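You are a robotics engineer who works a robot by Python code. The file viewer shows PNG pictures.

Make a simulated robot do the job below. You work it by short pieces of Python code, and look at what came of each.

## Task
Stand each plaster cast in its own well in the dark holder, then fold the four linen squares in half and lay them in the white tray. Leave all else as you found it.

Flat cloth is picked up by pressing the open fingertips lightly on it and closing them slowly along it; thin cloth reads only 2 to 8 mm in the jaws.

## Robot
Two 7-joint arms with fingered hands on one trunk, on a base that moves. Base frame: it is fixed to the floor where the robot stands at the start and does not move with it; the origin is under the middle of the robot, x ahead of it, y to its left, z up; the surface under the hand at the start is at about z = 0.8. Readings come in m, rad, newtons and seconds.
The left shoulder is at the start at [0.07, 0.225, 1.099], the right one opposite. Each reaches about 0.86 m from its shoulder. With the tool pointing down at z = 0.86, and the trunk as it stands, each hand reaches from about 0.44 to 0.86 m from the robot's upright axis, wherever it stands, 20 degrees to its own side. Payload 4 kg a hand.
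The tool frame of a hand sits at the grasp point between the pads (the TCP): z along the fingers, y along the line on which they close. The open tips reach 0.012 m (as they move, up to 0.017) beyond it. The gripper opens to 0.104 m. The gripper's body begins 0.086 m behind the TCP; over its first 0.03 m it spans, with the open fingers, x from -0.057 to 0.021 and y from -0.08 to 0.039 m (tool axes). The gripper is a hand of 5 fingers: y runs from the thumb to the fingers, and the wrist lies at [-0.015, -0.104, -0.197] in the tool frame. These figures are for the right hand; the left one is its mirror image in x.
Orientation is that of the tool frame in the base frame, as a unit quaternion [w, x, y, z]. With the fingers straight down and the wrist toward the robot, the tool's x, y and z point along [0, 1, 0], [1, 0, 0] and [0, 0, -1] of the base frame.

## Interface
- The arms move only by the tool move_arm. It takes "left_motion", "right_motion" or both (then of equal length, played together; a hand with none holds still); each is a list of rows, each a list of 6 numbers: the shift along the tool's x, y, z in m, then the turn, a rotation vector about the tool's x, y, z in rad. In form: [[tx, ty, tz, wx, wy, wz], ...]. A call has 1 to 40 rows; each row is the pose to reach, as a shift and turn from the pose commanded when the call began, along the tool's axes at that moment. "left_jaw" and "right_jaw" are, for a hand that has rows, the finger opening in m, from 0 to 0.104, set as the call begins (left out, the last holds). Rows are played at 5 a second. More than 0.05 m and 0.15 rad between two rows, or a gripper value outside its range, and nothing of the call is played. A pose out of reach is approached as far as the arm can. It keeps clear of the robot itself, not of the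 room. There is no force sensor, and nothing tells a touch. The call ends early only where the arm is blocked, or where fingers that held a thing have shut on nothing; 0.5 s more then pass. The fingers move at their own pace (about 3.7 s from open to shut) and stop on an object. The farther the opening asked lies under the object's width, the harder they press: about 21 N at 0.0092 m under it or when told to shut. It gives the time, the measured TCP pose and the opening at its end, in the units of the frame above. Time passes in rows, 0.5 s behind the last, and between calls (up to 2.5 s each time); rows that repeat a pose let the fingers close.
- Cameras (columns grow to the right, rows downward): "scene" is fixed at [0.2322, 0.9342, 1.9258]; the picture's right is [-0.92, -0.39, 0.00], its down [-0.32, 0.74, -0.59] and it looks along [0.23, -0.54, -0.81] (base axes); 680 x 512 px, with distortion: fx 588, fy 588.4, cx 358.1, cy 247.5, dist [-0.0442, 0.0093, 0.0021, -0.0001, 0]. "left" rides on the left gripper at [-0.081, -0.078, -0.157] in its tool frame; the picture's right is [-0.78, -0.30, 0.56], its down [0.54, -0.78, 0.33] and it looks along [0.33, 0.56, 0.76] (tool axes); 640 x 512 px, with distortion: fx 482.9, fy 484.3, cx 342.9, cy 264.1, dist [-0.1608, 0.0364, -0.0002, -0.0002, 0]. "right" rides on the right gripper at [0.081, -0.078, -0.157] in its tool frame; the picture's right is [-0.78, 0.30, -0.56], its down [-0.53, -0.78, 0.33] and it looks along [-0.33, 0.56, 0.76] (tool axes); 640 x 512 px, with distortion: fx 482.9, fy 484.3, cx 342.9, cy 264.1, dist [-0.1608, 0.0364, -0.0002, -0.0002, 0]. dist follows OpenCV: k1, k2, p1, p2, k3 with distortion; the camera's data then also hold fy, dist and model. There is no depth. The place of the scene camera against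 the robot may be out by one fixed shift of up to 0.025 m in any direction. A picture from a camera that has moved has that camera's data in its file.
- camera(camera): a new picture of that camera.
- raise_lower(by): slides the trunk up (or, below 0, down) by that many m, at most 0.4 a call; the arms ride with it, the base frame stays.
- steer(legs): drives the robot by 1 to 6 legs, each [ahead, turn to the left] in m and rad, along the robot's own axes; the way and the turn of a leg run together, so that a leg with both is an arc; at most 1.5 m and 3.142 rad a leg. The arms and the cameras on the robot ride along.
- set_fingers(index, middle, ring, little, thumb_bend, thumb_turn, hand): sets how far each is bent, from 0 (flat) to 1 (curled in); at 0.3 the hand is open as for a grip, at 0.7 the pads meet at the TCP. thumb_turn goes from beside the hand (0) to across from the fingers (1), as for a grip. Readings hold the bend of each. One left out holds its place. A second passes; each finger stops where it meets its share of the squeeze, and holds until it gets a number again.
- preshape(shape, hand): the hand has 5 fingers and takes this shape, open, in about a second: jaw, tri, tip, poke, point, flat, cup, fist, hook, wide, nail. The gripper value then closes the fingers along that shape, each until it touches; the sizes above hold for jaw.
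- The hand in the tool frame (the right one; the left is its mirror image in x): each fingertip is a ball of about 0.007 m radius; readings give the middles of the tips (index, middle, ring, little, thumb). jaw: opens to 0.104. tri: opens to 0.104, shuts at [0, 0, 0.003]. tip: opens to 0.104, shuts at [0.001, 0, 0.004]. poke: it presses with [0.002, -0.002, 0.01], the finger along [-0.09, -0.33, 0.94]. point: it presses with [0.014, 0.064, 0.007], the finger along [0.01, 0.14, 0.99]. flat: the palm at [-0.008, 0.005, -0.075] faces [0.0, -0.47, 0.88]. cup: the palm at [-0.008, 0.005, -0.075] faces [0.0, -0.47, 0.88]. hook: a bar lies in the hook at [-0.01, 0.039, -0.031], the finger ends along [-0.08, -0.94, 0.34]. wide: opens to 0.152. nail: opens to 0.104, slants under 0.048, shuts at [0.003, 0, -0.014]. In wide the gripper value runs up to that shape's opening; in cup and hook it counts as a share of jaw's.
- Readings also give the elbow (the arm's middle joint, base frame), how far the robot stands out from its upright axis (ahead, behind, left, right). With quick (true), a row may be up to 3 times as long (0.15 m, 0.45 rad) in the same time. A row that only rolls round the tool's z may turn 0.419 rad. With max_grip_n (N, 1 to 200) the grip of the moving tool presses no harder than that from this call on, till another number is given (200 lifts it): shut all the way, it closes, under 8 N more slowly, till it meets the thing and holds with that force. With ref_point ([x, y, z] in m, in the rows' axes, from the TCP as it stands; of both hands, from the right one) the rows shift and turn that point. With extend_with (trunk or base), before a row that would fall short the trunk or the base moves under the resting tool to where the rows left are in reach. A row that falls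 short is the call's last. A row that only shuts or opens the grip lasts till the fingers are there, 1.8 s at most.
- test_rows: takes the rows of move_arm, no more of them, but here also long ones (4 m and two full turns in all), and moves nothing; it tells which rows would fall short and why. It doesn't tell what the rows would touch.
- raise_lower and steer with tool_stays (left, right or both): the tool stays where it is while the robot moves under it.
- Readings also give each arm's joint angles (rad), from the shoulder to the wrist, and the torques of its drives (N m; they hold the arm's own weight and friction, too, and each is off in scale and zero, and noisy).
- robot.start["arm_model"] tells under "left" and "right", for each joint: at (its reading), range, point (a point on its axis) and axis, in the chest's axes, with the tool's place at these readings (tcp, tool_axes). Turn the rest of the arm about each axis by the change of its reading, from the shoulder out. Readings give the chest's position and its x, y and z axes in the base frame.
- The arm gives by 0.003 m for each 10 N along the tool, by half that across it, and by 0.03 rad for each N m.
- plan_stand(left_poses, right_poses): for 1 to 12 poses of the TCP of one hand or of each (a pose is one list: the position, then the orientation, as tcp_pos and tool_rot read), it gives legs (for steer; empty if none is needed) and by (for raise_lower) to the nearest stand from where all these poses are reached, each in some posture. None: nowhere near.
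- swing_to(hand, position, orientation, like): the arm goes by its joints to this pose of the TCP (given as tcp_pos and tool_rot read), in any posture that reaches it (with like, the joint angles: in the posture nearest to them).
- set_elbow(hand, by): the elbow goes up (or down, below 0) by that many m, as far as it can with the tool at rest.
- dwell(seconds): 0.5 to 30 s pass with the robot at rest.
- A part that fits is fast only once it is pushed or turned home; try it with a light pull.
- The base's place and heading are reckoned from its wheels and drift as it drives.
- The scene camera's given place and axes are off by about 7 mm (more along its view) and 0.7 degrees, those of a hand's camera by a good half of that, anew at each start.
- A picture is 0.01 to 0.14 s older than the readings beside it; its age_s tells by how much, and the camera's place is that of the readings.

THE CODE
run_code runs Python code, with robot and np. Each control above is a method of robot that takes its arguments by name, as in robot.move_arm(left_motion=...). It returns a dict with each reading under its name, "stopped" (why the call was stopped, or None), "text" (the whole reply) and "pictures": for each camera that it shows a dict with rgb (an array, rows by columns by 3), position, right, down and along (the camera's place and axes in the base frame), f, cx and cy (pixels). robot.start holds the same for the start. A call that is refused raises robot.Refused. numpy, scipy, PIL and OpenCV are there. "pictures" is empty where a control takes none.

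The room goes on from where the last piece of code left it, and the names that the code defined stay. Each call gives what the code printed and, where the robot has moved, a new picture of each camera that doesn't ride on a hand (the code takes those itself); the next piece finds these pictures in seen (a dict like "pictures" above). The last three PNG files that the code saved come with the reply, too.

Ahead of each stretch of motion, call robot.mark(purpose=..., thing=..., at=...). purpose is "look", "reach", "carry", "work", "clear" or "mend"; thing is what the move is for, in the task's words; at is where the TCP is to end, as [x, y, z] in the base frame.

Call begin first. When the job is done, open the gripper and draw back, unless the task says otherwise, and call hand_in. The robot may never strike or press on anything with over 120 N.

Request:
begin()

```text
The code runs in /workdir/runs/start0.
t: 0.0
left_tcp_pos: [0.3407, 0.4395, 1.0484]
left_tool_rot: [-0.001, 0.708, 0.706, 0.001]
left_finger_gap: 0.1037
left_shape: jaw
left_bend: [0.3, 0.3, 0.3, 0.3, 0.3, 0.97]
left_fingertips: [[-0.0056, 0.0578, 0.0034], [0.0109, 0.0593, 0.004], [0.0282, 0.06, 0.0005], [0.0435, 0.0565, -0.0186], [0.0001, -0.059, 0.0013]]
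left_joint angles: [-0.656, 1.278, 1.419, 2.227, 1.574, -1.702, 0.367]
left_joint torques: [3.05, 9.72, 5.68, 0.83, -0.36, 0.88, 0.14]
left_elbow: [0.026, 0.547, 1.037]
right_tcp_pos: [0.5824, -0.0323, 1.0571]
right_tool_rot: [-0.001, 0.706, 0.708, -0.001]
right_finger_gap: 0.1037
right_shape: jaw
right_bend: [0.3, 0.3, 0.3, 0.3, 0.3, 0.97]
right_fingertips: [[0.0058, 0.0584, 0.0033], [-0.0111, 0.0582, 0.0042], [-0.0284, 0.0587, -0.0009], [-0.0431, 0.0568, -0.0197], [-0.0003, -0.0596, 0.0021]]
right_joint angles: [1.738, 0.367, -1.309, 1.616, -2.012, 1.66, -1.974]
right_joint torques: [17.23, -0.39, 6.97, -1.32, -0.74, -0.37, -0.03]
right_elbow: [0.38, -0.325, 1.157]
trunk travel left (down, up): [-0.594, 0.346]
robot x, y, heading: [-0.002, -0.0008, 0.002]
stands out: [0.66, 0.27, 0.61, 0.4]
chest position: [0.0002, 0.0001, 1.0991]
chest axes: [[1.0, 0.0, -0.0001], [0.0, 1.0, -0.0002], [0.0001, 0.0002, 1.0]]
at 0 s; pictures: scene
```

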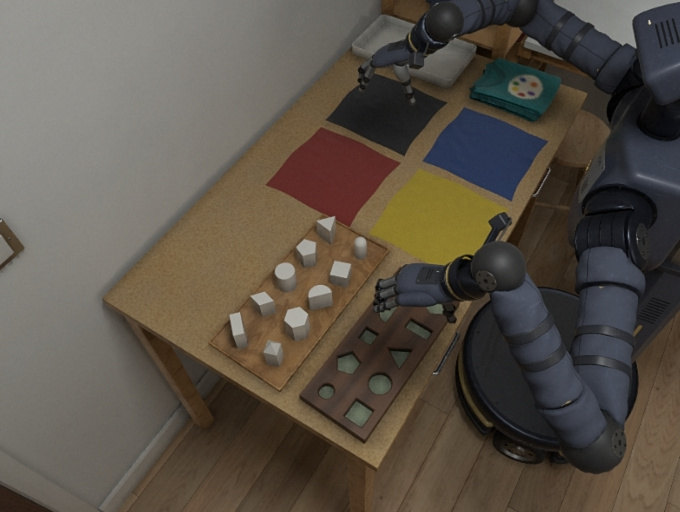

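```python
import numpy as np, cv2, os
from PIL import Image
print(robot.start.keys())
print(robot.start["arm_model"])
P={}
for c in ["scene","left","right"]:
    r=robot.camera(camera=c)
    p=r["pictures"][c]
    P[c]=p
    print(c,{k:(v if k!='rgb' else v.shape) for k,v in p.items()})
Image.fromarray(P['left']['rgb']).save('l.png')
Image.fromarray(P['right']['rgb']).save('r.png')
im=P['scene']['rgb']
Image.fromarray(im[190:460,190:480]).resize((1160,1080),Image.BICUBIC).save('s.png')
```

```text
dict_keys(['stopped', 'text', 't', 'left_tcp_pos', 'left_tool_rot', 'left_finger_gap', 'left_shape', 'left_bend', 'left_fingertips', 'left_joint angles', 'left_joint torques', 'left_elbow', 'right_tcp_pos', 'right_tool_rot', 'right_finger_gap', 'right_shape', 'right_bend', 'right_fingertips', 'right_joint angles', 'right_joint torques', 'right_elbow', 'trunk travel left (down, up)', 'robot x, y, heading', 'stands out', 'chest position', 'chest axes', 'pictures', 'arm_model'])
{'left': {'at': [-0.65607, 1.27793, 1.4186, 2.22756, 1.57359, -1.70135, 0.36669], 'range': [[-1.15192, 2.96706], [-0.40143, 2.56563], [-2.56563, 2.56563], [0.03491, 2.51327], [-2.86234, 2.86234], [-2.00713, 2.00713], [-3.00197, 3.00197]], 'point': [[0.0699, 0.1548, 0.0001], [0.0699, 0.2248, 0.0001], [0.0524, 0.3196, -0.0225], [0.0257, 0.5465, -0.0622], [0.0969, 0.5296, 0.0077], [0.236, 0.454, 0.1469], [0.2691, 0.454, 0.103]], 'axis': [[0.0, -1.0, -0.0002], [0.7924, 0.0001, -0.61], [0.1761, -0.9574, 0.2286], [0.6947, -0.0437, -0.718], [-0.6599, 0.3586, -0.6603], [-0.2883, -0.9323, -0.2182], [-0.602, -0.0007, 0.7985]], 'slides': [False, False, False, False, False, False, False], 'tcp': [0.3404, 0.4392, -0.0504], 'tool_axes': [[0.0022, 1.0, 0.0026], [1.0, -0.0022, 0.0003], [0.0003, 0.0026, -1.0]]}, 'right':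 {'at': [1.73765, 0.36687, -1.30917, 1.61548, -2.01184, 1.65963, -1.97327], 'range': [[-1.15192, 2.96706], [-0.40143, 2.56563], [-2.56563, 2.56563], [0.03491, 2.51327], [-2.86234, 2.86234], [-2.00713, 2.00713], [-3.00197, 3.00197]], 'point': [[0.0699, -0.1552, 0.0001], [0.0699, -0.2252, 0.0], [0.161, -0.2607, 0.0154], [0.3796, -0.3255, 0.0575], [0.4238, -0.241, 0.0912], [0.478, -0.0477, 0.1556], [0.5111, -0.0477, 0.1116]], 'axis': [[0.0, -1.0, -0.0002], [0.1662, 0.0002, -0.9861], [0.9205, -0.3587, 0.1551], [-0.2521, -0.2415, 0.9371], [0.2573, 0.9168, 0.3055], [-0.736, 0.3908, -0.5528], [0.6009, 0.0009, -0.7993]], 'slides': [False, False, False, False, False, False, False], 'tcp': [0.5822, -0.0325, -0.0418], 'tool_axes': [[-0.0013, 1.0, 0.0001], [1.0, 0.0013, -0.0012], [-0.0012, 0.0001, -1.0]]}}
scene {'position': array([0.2322, 0.9342, 1.9258]), 'right': array([-0.9199, -0.3922,  0.    ]), 'down': array([-0.3168,  0.743 , -0.5896]), 'along': array([ 0.2313, -0.5423, -0.8077]), 'f': 588.0, 'cx': 358.1, 'cy': 247.5, 'fy': 588.4, 'dist': array([-0.0442,  0.0093,  0.0021, -0.0001,  0.    ]), 'model': 'radial', 'age_s': 0.048, 'rgb': (512, 680, 3)}
left {'position': array([0.2631, 0.3582, 1.2053]), 'right': array([-0.2983, -0.7741, -0.5585]), 'down': array([-0.7756,  0.5376, -0.3309]), 'along': array([ 0.5563,  0.3345, -0.7607]), 'f': 482.9, 'cx': 342.9, 'cy': 264.1, 'fy': 484.3, 'dist': array([-0.1608,  0.0364, -0.0002, -0.0002,  0.    ]), 'model': 'radial', 'age_s': 0.044, 'rgb': (512, 640, 3)}
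right {'position': array([0.5056, 0.0489, 1.2143]), 'right': array([ 0.2977, -0.7757,  0.5564]), 'down': array([-0.7769, -0.5356, -0.331 ]), 'along': array([ 0.5547, -0.3338, -0.7621]), 'f': 482.9, 'cx': 342.9, 'cy': 264.1, 'fy': 484.3, 'dist': array([-0.1608,  0.0364, -0.0002, -0.0002,  0.    ]), 'model': 'radial', 'age_s': 0.042, 'rgb': (512, 640, 3)}
at 0 s; pictures: l.png, r.png, s.png
```

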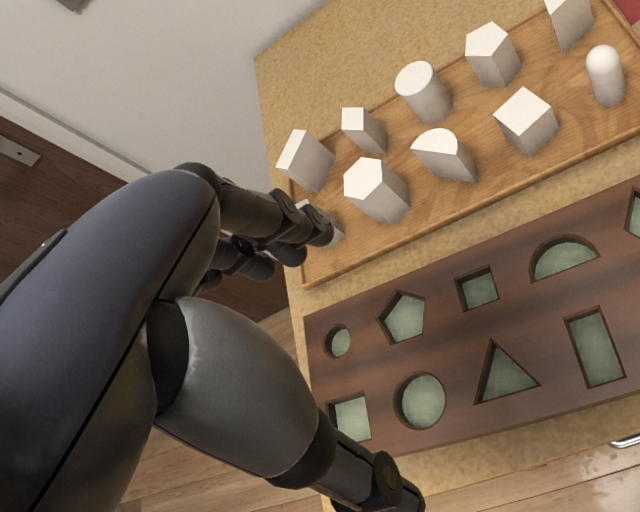

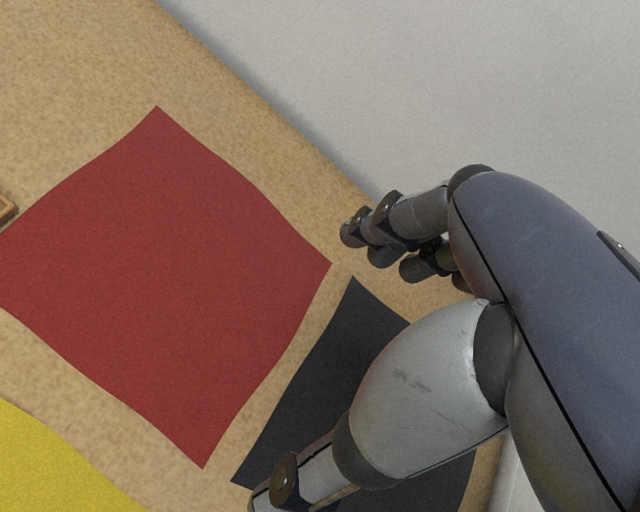

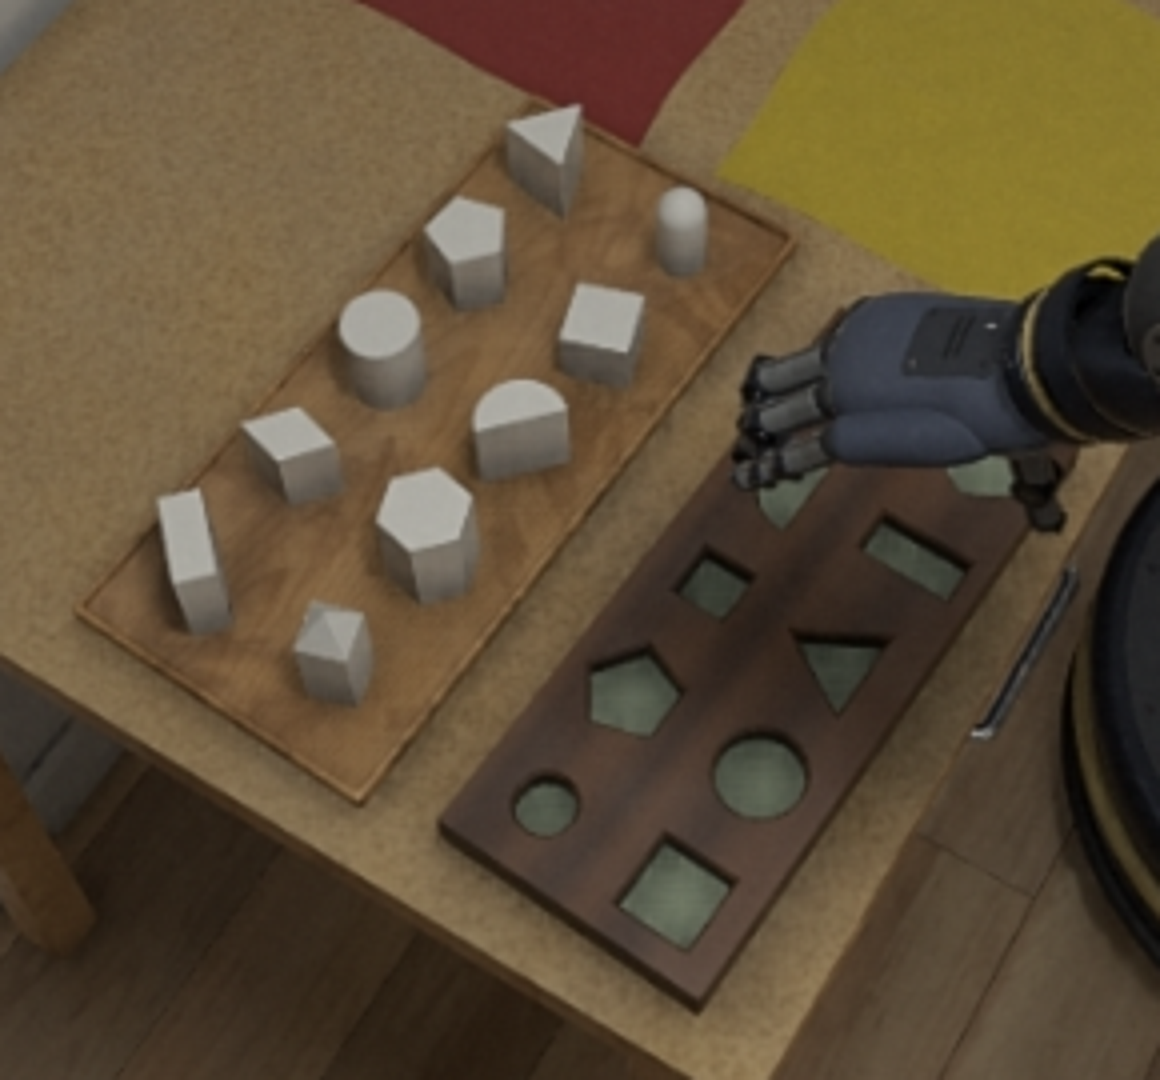

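```python
from scipy.spatial.transform import Rotation as Rot
from scipy.optimize import least_squares
def K(p): return np.array([[p['f'],0,p['cx']],[0,p['fy'],p['cy']],[0,0,1.]])
def Rc(p):
    M=np.stack([p['right'],p['down'],p['along']],1)
    u,s,vt=np.linalg.svd(M); return u@vt
def rays(p,uv):
    uv=np.array(uv,float).reshape(-1,1,2)
    n=cv2.undistortPointsIter(uv,K(p),np.array(p['dist']),None,None,(3,100,1e-10)).reshape(-1,2)
    d=np.c_[n,np.ones(len(n))]@Rc(p).T
    return d/np.linalg.norm(d,axis=1)[:,None]
def onz(p,uv,z):
    d=rays(p,uv); t=(z-p['position'][2])/d[:,2]
    return p['position']+d*t[:,None]
def proj(p,X):
    X=np.array(X,float).reshape(-1,3)
    c=(X-p['position'])@Rc(p)
    x=c[:,0]/c[:,2];y=c[:,1]/c[:,2]
    k1,k2,p1,p2,k3=p['dist']; r2=x*x+y*y
    f=1+k1*r2+k2*r2*r2+k3*r2**3
    xd=x*f+2*p1*x*y+p2*(r2+2*x*x); yd=y*f+p1*(r2+2*y*y)+2*p2*x*y
    return np.c_[p['f']*xd+p['cx'],p['fy']*yd+p['cy']]
def tri(obs):
    A=np.zeros((3,3));b=np.zeros(3)
    for p,uv in obs:
        d=rays(p,uv)[0];M=np.eye(3)-np.outer(d,d);A+=M;b+=M@p['position']
    X=np.linalg.solve(A,b)
    return X,[float(np.linalg.norm(np.cross(X-p['position'],rays(p,uv)[0]))) for p,uv in obs]
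def snap(c,n=6):
    ims=[]
    for i in range(n):
        r=robot.camera(camera=c);p=r['pictures'][c];ims.append(p['rgb'].astype(np.float32))
    p=dict(p);p['f32']=np.mean(ims,0);p['rgb']=np.clip(p['f32']+.5,0,255).astype(np.uint8)
    p['read']={k:v for k,v in r.items() if k not in('pictures','text')}
    return p
def crop(p,x0,y0,x1,y1,s,name,grid=20,gain=1.0,polys=None,pts=None):
    im=p['rgb'] if isinstance(p,dict) else p
    M=np.array([[s,0,-x0*s],[0,s,-y0*s]],float)
    o=cv2.warpAffine(im,M,(int((x1-x0)*s),int((y1-y0)*s)),flags=cv2.INTER_CUBIC)
    o=np.clip(o.astype(float)*gain,0,255).astype(np.uint8).copy()
    if grid:
        for x in range((x0//grid+1)*grid,x1,grid):
            cv2.line(o,(int((x-x0)*s),0),(int((x-x0)*s),8),(0,255,255),1);cv2.putText(o,str(x),(int((x-x0)*s)-12,20),0,.4,(0,255,255),1)
        for y in range((y0//grid+1)*grid,y1,grid):
            cv2.line(o,(0,int((y-y0)*s)),(8,int((y-y0)*s)),(0,255,255),1);cv2.putText(o,str(y),(10,int((y-y0)*s)+4),0,.4,(0,255,255),1)
    for pl in (polys or []):
        q=((np.array(pl)-[x0,y0])*s*16).round().astype(np.int32)
        cv2.polylines(o,[q],True,(255,0,0),1,cv2.LINE_AA,4)
    for q in (pts if pts is not None else []):
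        cv2.circle(o,tuple(((np.array(q)-[x0,y0])*s).round().astype(int).tolist()),3,(0,255,0),1)
    Image.fromarray(o).save(name);return o
S0=snap('scene',10);L0=snap('left',10);R0=snap('right',6)
crop(L0,260,0,640,260,4,'a.png')
crop(L0,290,170,640,470,4,'b.png',gain=1.5)
crop(S0,200,200,400,400,6,'c.png',gain=1.3)
print(robot.camera(camera='left')['t'])
```

```text
Traceback (most recent call last):
  File "code2", line 57, in <module>
    print(robot.camera(camera='left')['t'])
          ~~~~~~~~~~~~~~~~~~~~~~~~~~~^^^^^
KeyError: 't'
at 0 s; pictures: a.png, b.png, c.png
```

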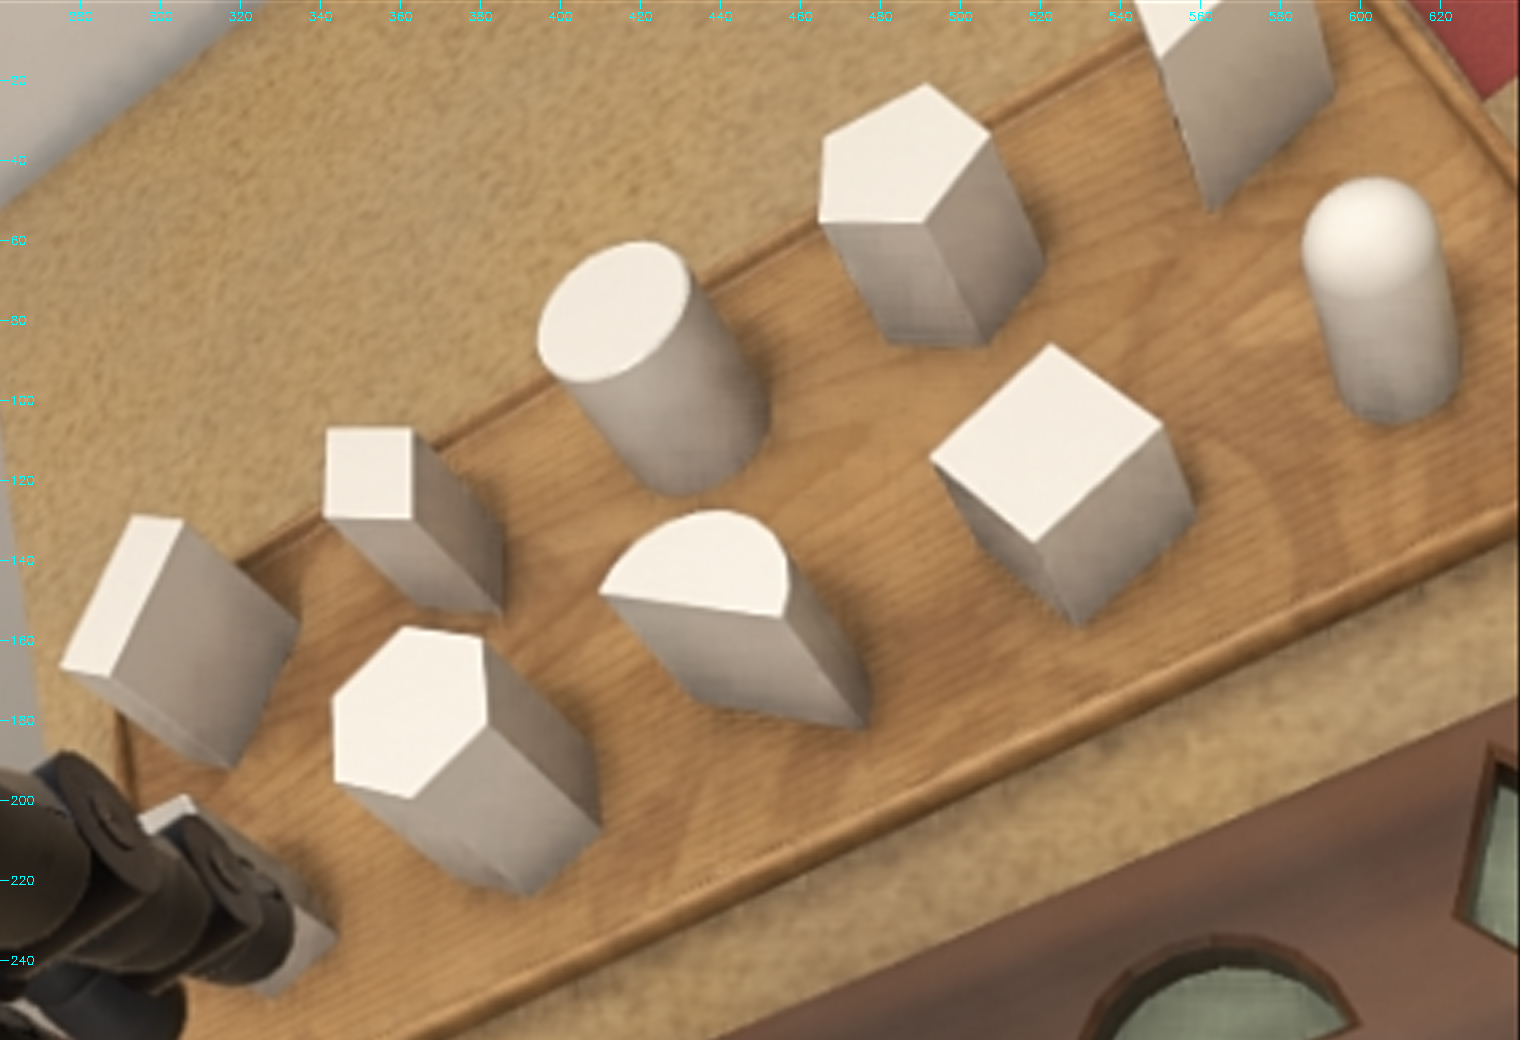

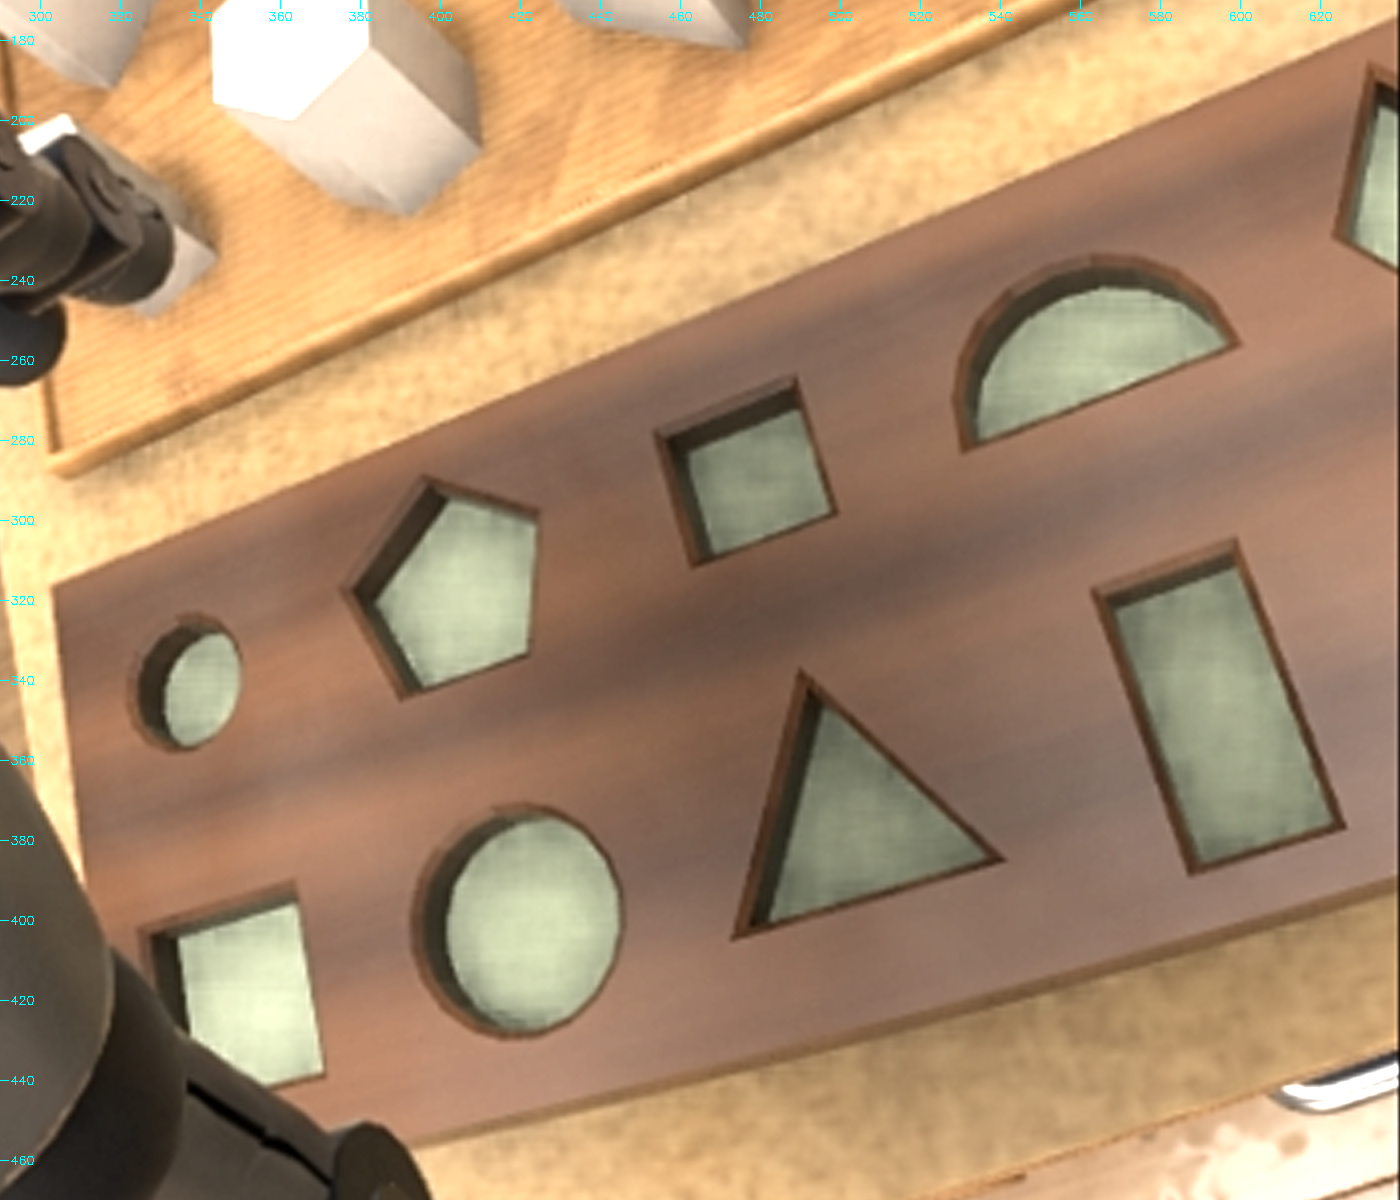

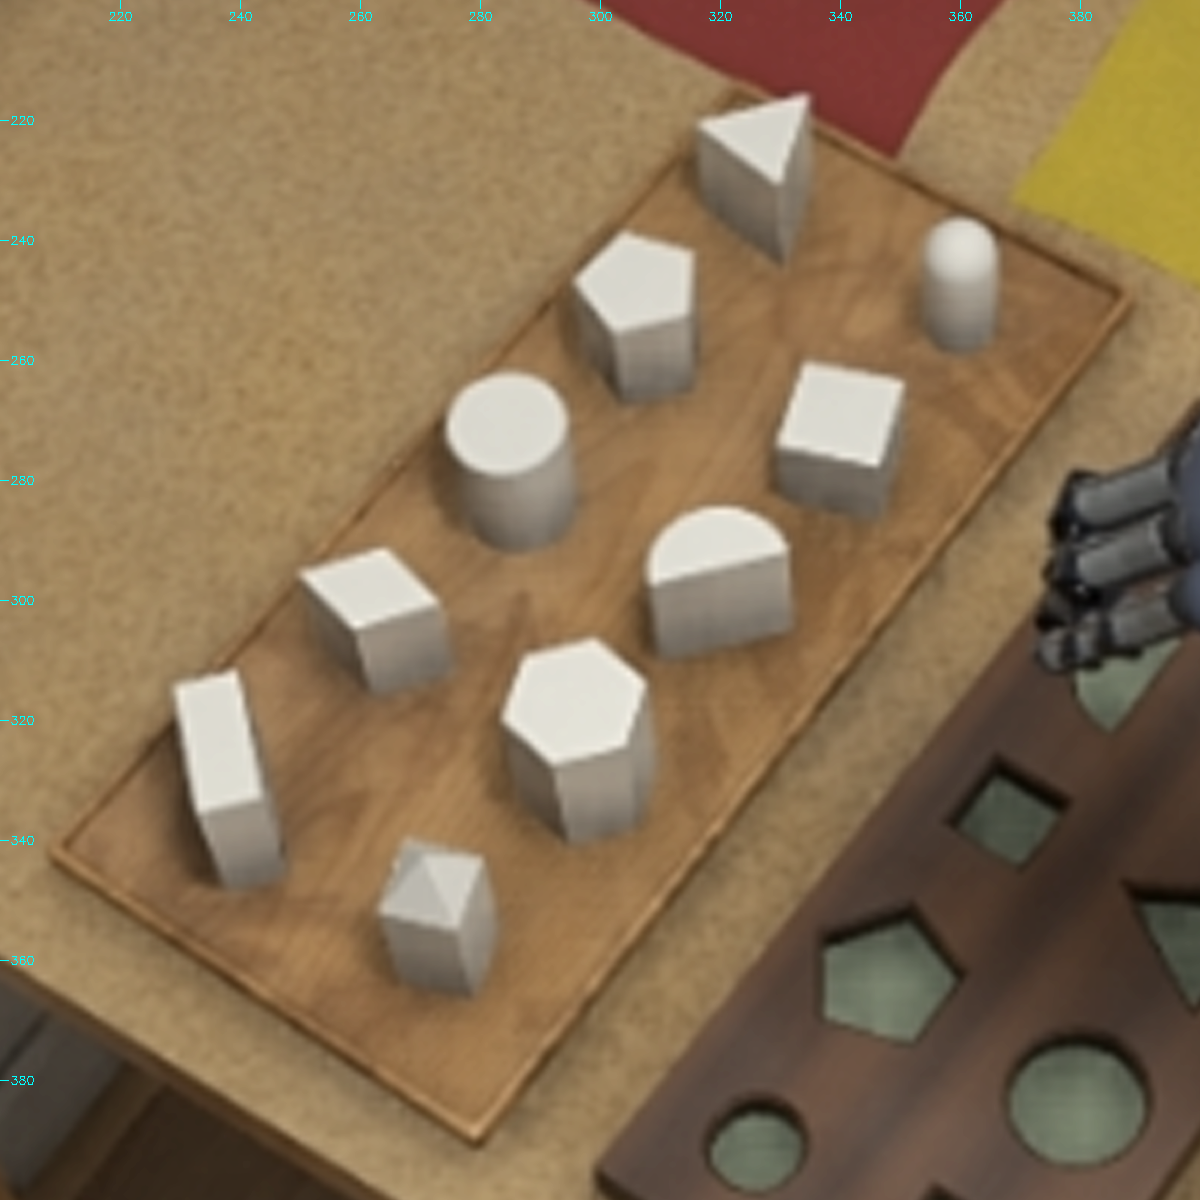

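```python
np.set_printoptions(precision=4,suppress=True,linewidth=160)
def A_(l): return np.array(l,float)/4+[260,0]
def B_(l): return np.array(l,float)/4+[290,170]
def C_(l): return np.array(l,float)/6+[200,200]
Lt=dict(pent=A_([(926,84),(990,133),(923,221),(820,221),(824,139)]),
 cube=A_([(1051,344),(1161,426),(1033,541),(930,458)]),
 hexa=A_([(404,626),(482,637),(488,723),(411,798),(335,780),(333,699)]),
 rhom=A_([(327,428),(412,428),(412,518),(324,517)]),
 rect=A_([(133,515),(183,520),(108,677),(61,666)]),
 semi=A_([(599,593),(782,616)]))
St=dict(pent=C_([(627,233),(693,252),(692,316),(617,330),(575,285)]),
 cube=C_([(805,362),(904,381),(880,464),(778,443)]),
 hexa=C_([(594,638),(647,686),(628,752),(555,766),(502,717),(522,653)]),
 rhom=C_([(300,573),(385,548),(439,603),(357,628)]),
 rect=C_([(174,684),(237,671),(260,798),(198,811)]),
 semi=C_([(648,585),(790,549)]),
 tri=C_([(697,125),(809,93),(778,181)]))
for k in Lt:
    print(k);print(onz(L0,Lt[k],.86)[:,:2].T);print(onz(S0,St[k],.86)[:,:2].T)
```

```text
pent
[[0.6556 0.6279 0.6174 0.6389 0.6623]
 [0.2662 0.2641 0.2896 0.3076 0.2934]]
[[0.6588 0.632  0.6195 0.6424 0.666 ]
 [0.2439 0.2422 0.2691 0.2857 0.2734]]
cube
[[0.5627 0.5267 0.5213 0.5564]
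 [0.2874 0.2821 0.3173 0.3232]]
[[0.5722 0.5353 0.5288 0.5664]
 [0.2716 0.2651 0.3017 0.3079]]
hexa
[[0.6138 0.5942 0.5703 0.5656 0.5854 0.6085]
 [0.4484 0.4319 0.4404 0.4659 0.482  0.4738]]
[[0.5914 0.566  0.5607 0.5812 0.6065 0.6118]
 [0.4071 0.4171 0.4428 0.4574 0.4476 0.4224]]
rhom
[[0.6948 0.6721 0.6438 0.666 ]
 [0.4426 0.4217 0.4334 0.4547]]
[[0.6989 0.6762 0.6479 0.6695]
 [0.4242 0.4033 0.4158 0.4361]]
rect
[[0.7211 0.704  0.6709 0.6882]
 [0.5073 0.4931 0.5328 0.5462]]
[[0.7171 0.6996 0.6677 0.6846]
 [0.4808 0.4677 0.5077 0.5203]]
semi
[[0.5827 0.5442]
 [0.4018 0.3694]]
[[0.5835 0.5437]
 [0.3803 0.3472]]
at 0 s; pictures: none, as the robot has not moved
```

```python
crop(S0,290,270,470,450,6,'a.png',gain=1.8)
crop(S0,250,0,600,280,4,'b.png',gain=1.4)
crop(L0,440,240,640,400,7,'c.png',gain=1.9)
```

```text
at 0 s; pictures: a.png, b.png, c.png
```

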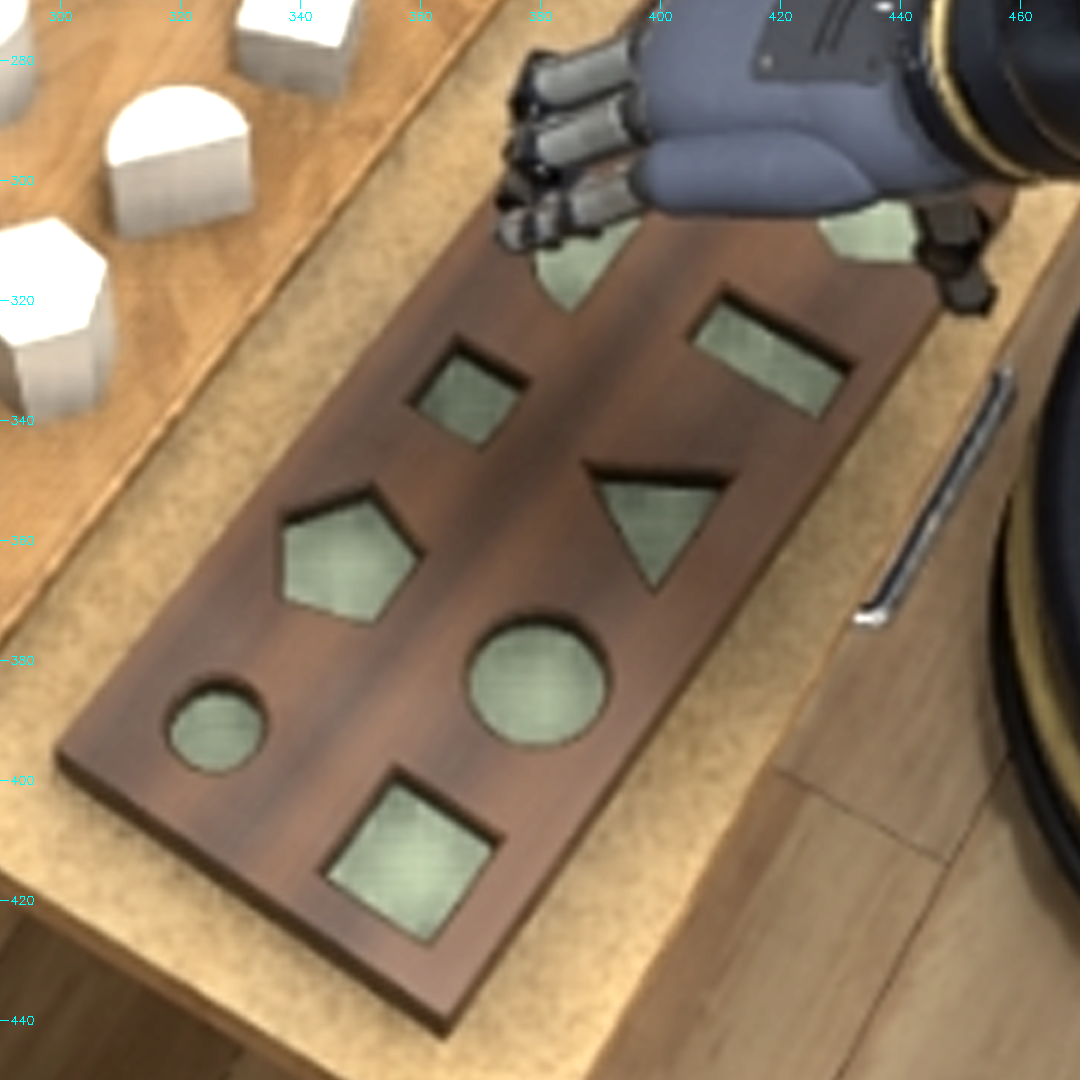

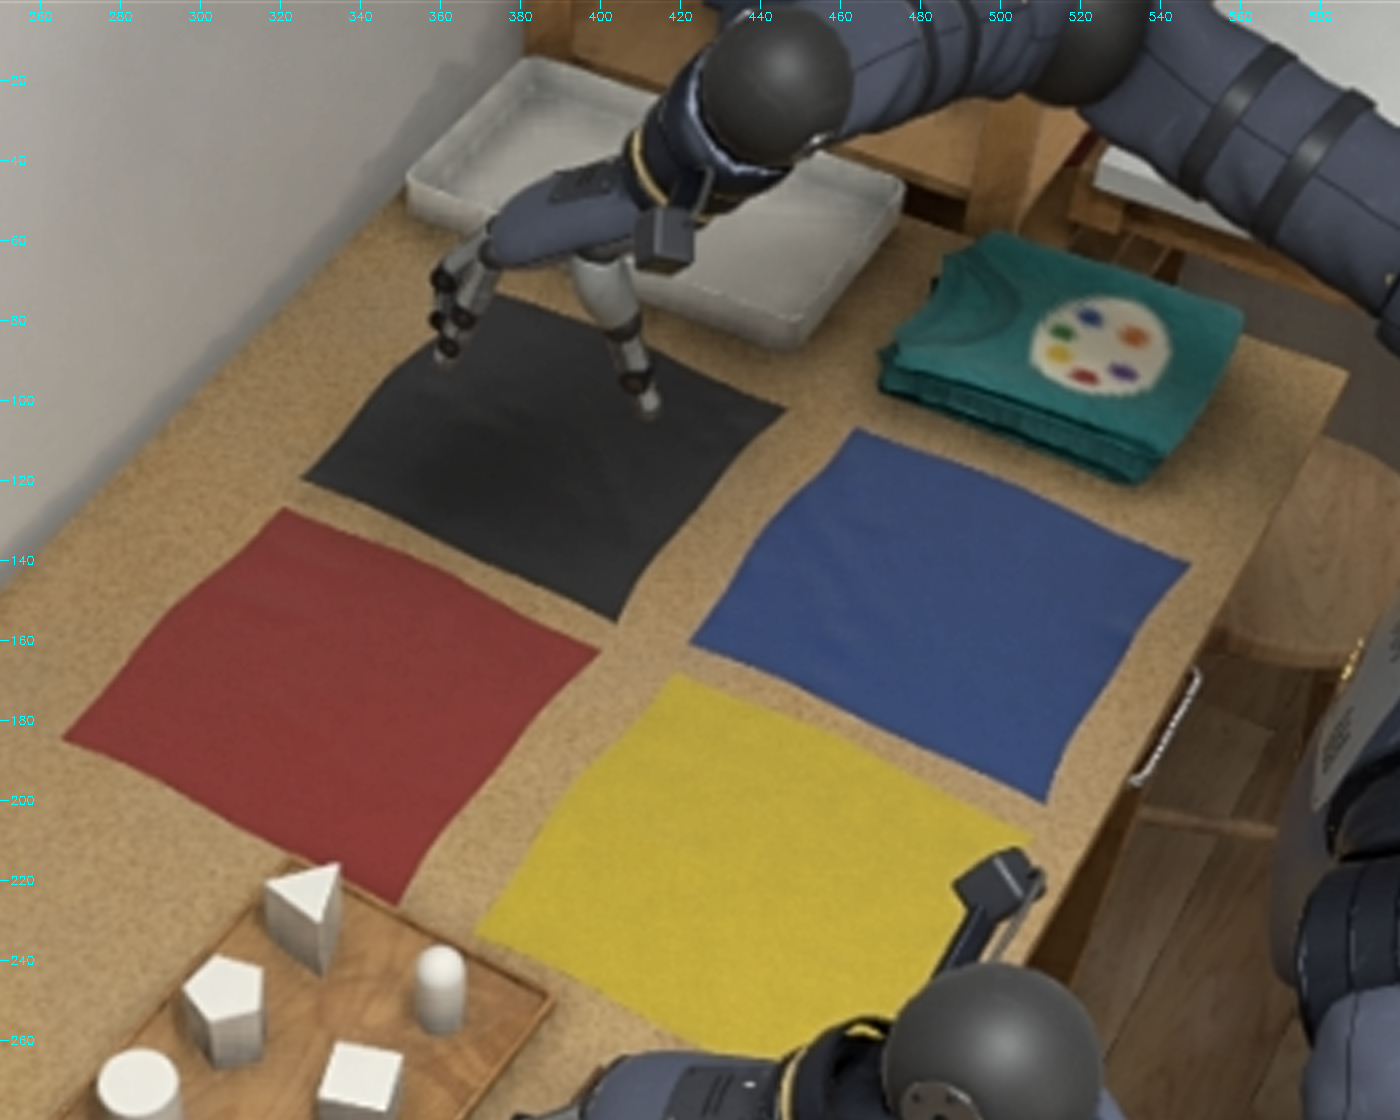

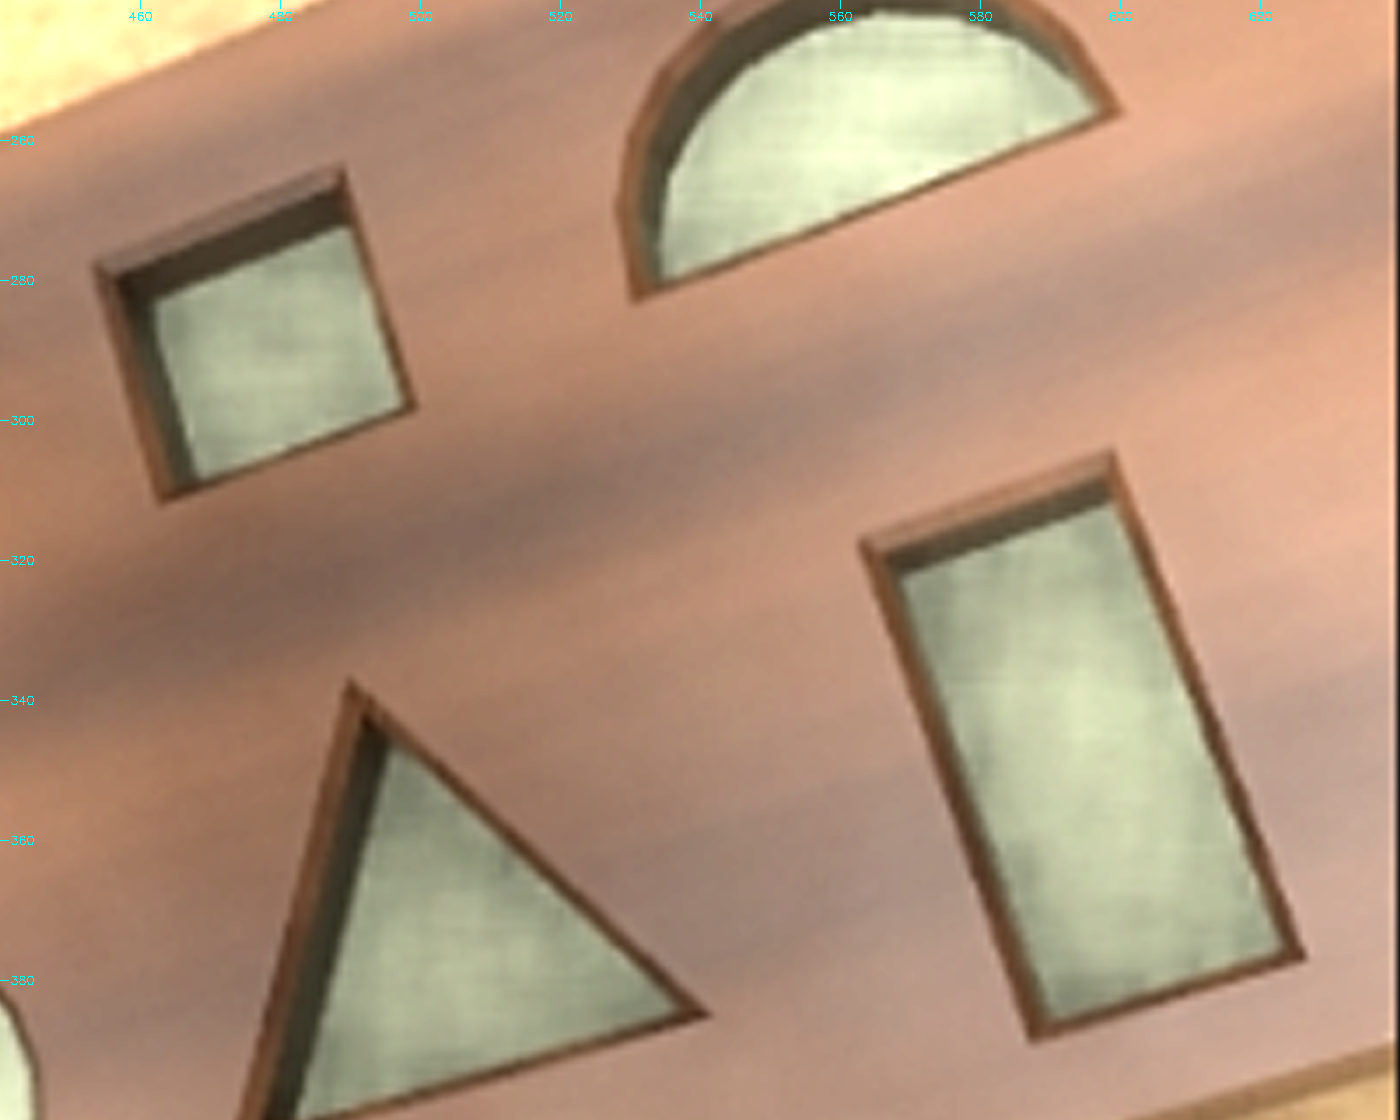

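```python
def D_(l): return np.array(l,float)/6+[290,270]
def E_(l): return np.array(l,float)/4+[250,0]
def adj(p,e):
    q=dict(p);R=Rc(p)@Rot.from_rotvec(e[3:6]).as_matrix()
    q['position']=p['position']+Rc(p)@e[:3];q['right'],q['down'],q['along']=R.T;return q
St['hexa']=np.roll(St['hexa'],1,0)
Lw=dict(pent=B_([(427,475),(541,511),(530,655),(402,701),(339,590)]),
 ssq=B_([(653,431),(797,375),(838,514),(693,568)]),
 tri=B_([(802,668),(1006,860),(731,940)]),
 rect=B_([(1090,591),(1237,537),(1347,828),(1190,876)]),
 bsq=B_([(137,930),(296,881),(326,1076)]),
 cor=B_([(50,587)]),semi=B_([(964,452)]))
Sw=dict(pent=D_([(276,520),(372,483),(428,553),(372,627),(279,600)]),
 ssq=D_([(404,401),(456,333),(533,381),(482,452)]),
 tri=D_([(582,461),(739,472),(655,595)]),
 rect=D_([(683,341),(725,282),(861,361),(821,423)]),
 bsq=D_([(319,875),(396,763),(507,836)]),
 cor=D_([(56,750)]),semi=D_([(570,316)]))
Rr=np.array([(157,105),(332,264),(202,469),(353,276),(230,482)],float)
Sr=E_([(62,738),(283,507),(600,651),(302,479),(617,624)])
groups=[(L0,'L',Lt[k],St[k],k) for k in Lt]+[(L0,'L',np.vstack(list(Lw.values())),np.vstack(list(Sw.values())),'wells'),(R0,'R',Rr,Sr,'cloth')]
def res(x):
    S=adj(S0,x[:6]);c={'L':adj(L0,x[6:12]),'R':adj(R0,x[12:18])}
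    r=[x[:3]/.015,x[3:6]/.012,x[6:9]/.003,x[9:12]/.006,x[12:15]/.003,x[15:18]/.006]
    for i,(p,n,a,b,k) in enumerate(groups):
        z=x[18+i];r.append(((onz(c[n],a,z)-onz(S,b,z))[:,:2]/.001).ravel())
    return np.concatenate(r)
x0=np.r_[np.zeros(18),[.86]*6,.82,.8]
s=least_squares(res,x0,loss='soft_l1');x=s.x
print(x, np.sqrt(np.mean(s.fun[18:]**2)))
cov=np.linalg.inv(s.jac.T@s.jac);print(np.sqrt(np.diag(cov)))
eS,eL,eR=x[:6],x[6:12],x[12:18]
for i,(p,n,a,b,k) in enumerate(groups[:6]):
    X=onz(adj(L0,eL),a,x[18+i]);print(k,X.mean(0),np.linalg.norm(X-np.roll(X,1,0),axis=1))
for k in Lw:
    X=onz(adj(L0,eL),Lw[k],x[24]);print('well',k,X.mean(0),np.linalg.norm(X-np.roll(X,1,0),axis=1))
Sa=adj(S0,eS);zt=x[25]
for k,l in dict(red=[(62,738),(283,507),(600,651),(398,905)],black=[(302,479),(500,294),(789,409),(617,624)],blue=[(689,641),(855,427),(1191,564),(1046,804)],yellow=[(475,935),(676,671),(1033,836)],table=[(1349,372)],shirt=[(878,385),(1135,487)]).items():
    print(k,onz(Sa,E_(l),zt)[:,:2].tolist())
print('tray',onz(Sa,E_([(405,180),(528,55),(908,182),(800,322)]),zt+.04))
```

```text
[-0.0023  0.0024  0.0331 -0.0109  0.0003 -0.0034 -0.0006  0.0004  0.0005  0.0007  0.0004 -0.0024  0.0007  0.0003 -0.0005 -0.0009  0.0022 -0.001   0.8705
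  0.8581  0.8787  0.8697  0.8791  0.8738  0.8411  0.8124] 0.8338105752852207
[0.0081 0.0064 0.0168 0.0048 0.0055 0.0037 0.003  0.0029 0.0026 0.0042 0.0043 0.0042 0.003  0.0028 0.0029 0.0057 0.0059 0.0045 0.0089 0.009  0.0085 0.0088
 0.0086 0.0086 0.009  0.0057]
pent [0.63   0.287  0.8705] [0.0272 0.027  0.0269 0.0272 0.0265]
cube [0.5442 0.3026 0.8581] [0.0366 0.0367 0.0359 0.0358]
hexa [0.5724 0.4523 0.8787] [0.0245 0.0242 0.0241 0.0245 0.0242 0.0232]
rhom [0.6584 0.4366 0.8697] [0.0305 0.03   0.0298 0.0299]
rect [0.6724 0.5116 0.8791] [0.0482 0.021  0.0489 0.0206]
semi [0.552  0.385  0.8738] [0.0483 0.0483]
well pent [0.447  0.4841 0.8411] [0.0328 0.0306 0.0315 0.0314 0.0317]
well ssq [0.4332 0.4151 0.8411] [0.0319 0.0327 0.0315 0.0316]
well tri [0.3604 0.4297 0.8411] [0.054  0.0537 0.0541]
well rect [0.3463 0.3608 0.8411] [0.0543 0.0278 0.0545 0.0273]
well bsq [0.3937 0.5598 0.8411] [0.0602 0.0434 0.0422]
well cor [0.5044 0.5809 0.8411] [0.]
well semi [0.4119 0.3755 0.8411] [0.]
red [[0.8286936712726737, 0.12191715719706342], [0.7918373676531268, -0.11708686714924266], [0.5510886977531656, -0.07760837892984795], [0.5868572594731278, 0.15872715602254828]]
black [[0.7917988426960357, -0.14678710264839312], [0.7436056026085179, -0.380900016211712], [0.5128020504224815, -0.34527876202589414], [0.5495404733068728, -0.10410412355706566]]
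blue [[0.5022620406698484, -0.10833695234274288], [0.46531153435599115, -0.34586415224154354], [0.22276968928947383, -0.30683591499982965], [0.2589630112850887, -0.0669520425774548]]
yellow [[0.5373263116062357, 0.1610967227089738], [0.5010626000979588, -0.08051850789498138], [0.259833637990402, -0.03942778091210408]]
table [[0.16094895619956245, -0.5448523195709414]]
shirt [[0.46348083202171525, -0.39455228652642904], [0.27371579056152096, -0.36474564688579747]]
tray [[ 0.8384 -0.4268  0.8524]
 [ 0.8153 -0.6107  0.8524]
 [ 0.5004 -0.5727  0.8524]
 [ 0.5239 -0.388   0.8524]]
at 0 s; pictures: none, as the robot has not moved
```

```python
AM=robot.start['arm_model']
def rotm(a,t):
    a=np.array(a)/np.linalg.norm(a);Kx=np.array([[0,-a[2],a[1]],[a[2],0,-a[0]],[-a[1],a[0],0]])
    return np.eye(3)+np.sin(t)*Kx+(1-np.cos(t))*Kx@Kx
def fk(h,q,zc=1.0991,full=False):
    m=AM[h];R=np.eye(3);t=np.zeros(3);ax=[];pt=[]
    for i in range(7):
        a=np.array(m['axis'][i]);p=np.array(m['point'][i])
        ax.append(R@a);pt.append(R@p+t+[0,0,zc])
        Ri=rotm(a,q[i]-m['at'][i]);t=t+R@(p-Ri@p);R=R@Ri
    P=R@np.array(m['tcp'])+t+[0,0,zc];Rt=R@np.array(m['tool_axes']).T
    if full:return P,Rt,np.array(ax),np.array(pt)
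    return P,Rt
def Rdown(psi):
    # psi: heading of tool y in the base frame
    c,s=np.cos(psi),np.sin(psi)
    return np.array([[-s,c,0],[c,s,0],[0,0,-1.]])
def ik(h,P,R,q0,zc=1.0991,it=60):
    q=np.array(q0,float);rg=np.array(AM[h]['range']);mid=rg.mean(1);hw=(rg[:,1]-rg[:,0])/2
    for k in range(it):
        p,Rt,ax,pt=fk(h,q,zc,True)
        e=np.r_[P-p,.3*Rot.from_matrix(R@Rt.T).as_rotvec()]
        J=np.r_[np.cross(ax,p-pt).T,.3*ax.T]
        Ji=J.T@np.linalg.inv(J@J.T+1e-4*np.eye(6))
        u=(q-mid)/hw
        dq=Ji@e+(np.eye(7)-Ji@J)@(-.15*u**7)*(k<it-8)
        dq*=min(1,.3/max(1e-9,abs(dq).max()))
        q=np.clip(q+dq,rg[:,0]+.03,rg[:,1]-.03)
        if np.linalg.norm(e)<1e-4 and k>8:break
    return q,np.linalg.norm(e),(hw-abs(q-mid)).min()
def q2R(q): return Rot.from_quat([q[1],q[2],q[3],q[0]]).as_matrix()
def R2q(R): q=Rot.from_matrix(R).as_quat();return [float(q[3]),float(q[0]),float(q[1]),float(q[2])]
qL=np.array(robot.start['left_joint angles'])
print(fk('left',qL))
for zc in [1.0991,1.2,1.3]:
  print('chest',zc)
  for nm,P in dict(nearR=(0.335,0.29),rect=(.346,.36),bsq=(.38,.57),farR=(.41,.28),circ=(.458,.553),cR=(.53,.23),cRf=(.62,.21),cL=(.672,.512)).items():
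    out=''
    for sgn in (1,-1):
        q=qL.copy();o=[]
        for d in range(0,135,15):
            q,e,mg=ik('left',np.array([P[0],P[1],.87]),Rdown(np.radians(sgn*d)),q,zc)
            o.append((sgn*d,'%4.2f'%mg if e<1e-3 else ' -- '))
        out=(' '.join(b for a,b in o)) if sgn==1 else ' '.join(b for a,b in o[:0:-1])+' | '+out
    print('%6s'%nm,out)
```

```text
(array([0.3403, 0.4393, 1.0488]), array([[ 0.0016,  1.    , -0.    ],
       [ 1.    , -0.0016,  0.0021],
       [ 0.0021, -0.    , -1.    ]]))
chest 1.0991
 nearR 0.32 0.39 0.32 0.24 0.15 0.06  --   --  |  --   --   --   --   --   --   --   --   -- 
  rect 0.50 0.57 0.51 0.43 0.34 0.25 0.15 0.06 |  --   --   --   --   --   --  0.10  --   -- 
   bsq 0.26 0.33 0.42 0.40 0.43 0.50 0.58 0.60 | 0.52 0.56 0.49 0.45 0.36 0.25 0.18 0.23 0.37
  farR 0.21 0.27 0.36 0.46 0.36 0.26 0.17 0.09 | 0.04  --   --  0.07 0.14 0.12 0.06  --   -- 
  circ  --   --  0.04 0.17 0.34 0.58 0.74 0.63 | 0.52 0.59 0.64 0.61 0.62 0.62 0.50 0.41 0.34
    cR  --   --   --  0.06 0.13 0.24 0.24 0.27 | 0.20 0.16 0.09 0.03  --   --   --   --   -- 
   cRf  --   --   --   --   --  0.03 0.09 0.09 | 0.06  --   --   --   --   --   --   --   -- 
    cL  --   --   --   --   --   --   --   --  |  --  0.08 0.11 0.07  --   --   --   --   -- 
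chest 1.2
 nearR 0.45 0.48 0.41 0.33 0.25 0.16 0.08  --  |  --   --   --   --   --  0.04  --   --   -- 
  rect 0.38 0.54 0.59 0.52 0.43 0.34 0.25 0.16 | 0.09 0.04  --   --  0.06 0.04 0.03 0.03  -- 
   bsq 0.09 0.17 0.29 0.43 0.54 0.65 0.68 0.60 | 0.54 0.59 0.57 0.53 0.48 0.31 0.14 0.03 0.07
  farR 0.09 0.15 0.21 0.28 0.33 0.35 0.27 0.20 | 0.15 0.11 0.05  --   --   --   --   --   -- 
  circ 0.06 0.12 0.23 0.38 0.57 0.81 0.99 0.71 | 0.57 0.62 0.72 0.69 0.63 0.41 0.23 0.09 0.04
    cR  --   --   --   --  0.06 0.09 0.08 0.05 |  --   --   --   --   --   --   --   --   -- 
   cRf  --   --   --   --   --   --   --   --  |  --   --   --   --   --   --   --   --   -- 
    cL  --   --   --   --   --   --   --   --  |  --   --   --   --   --   --   --   --   -- 
chest 1.3
 nearR 0.64 0.66 0.60 0.53 0.45 0.37 0.30 0.24 | 0.20 0.17 0.18 0.20 0.24 0.28 0.21 0.12 0.05
  rect 0.49 0.65 0.77 0.70 0.62 0.51 0.40 0.37 | 0.31 0.27 0.25 0.25 0.28 0.34 0.26 0.19 0.12
   bsq 0.19 0.24 0.34 0.46 0.62 0.79 0.78 0.67 | 0.61 0.64 0.71 0.71 0.70 0.54 0.40 0.28 0.22
  farR 0.59 0.76 0.82 0.73 0.63 0.54 0.46 0.40 | 0.36 0.34 0.35 0.34 0.19 0.11 0.11 0.10 0.05
  circ  --   --  0.32 0.46 0.64 0.86 1.09 1.05 | 0.96 0.93 0.90 0.87 0.73 0.53 0.37 0.22 0.11
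    cR  --   --   --   --   --   --   --   --  |  --   --   --   --   --   --   --   --   -- 
   cRf  --   --   --   --   --   --   --   --  |  --   --   --   --   --   --   --   --   -- 
    cL  --   --   --   --   --   --   --   --  |  --   --   --   --   --   --   --   --   --
at 0 s; pictures: none, as the robot has not moved
```

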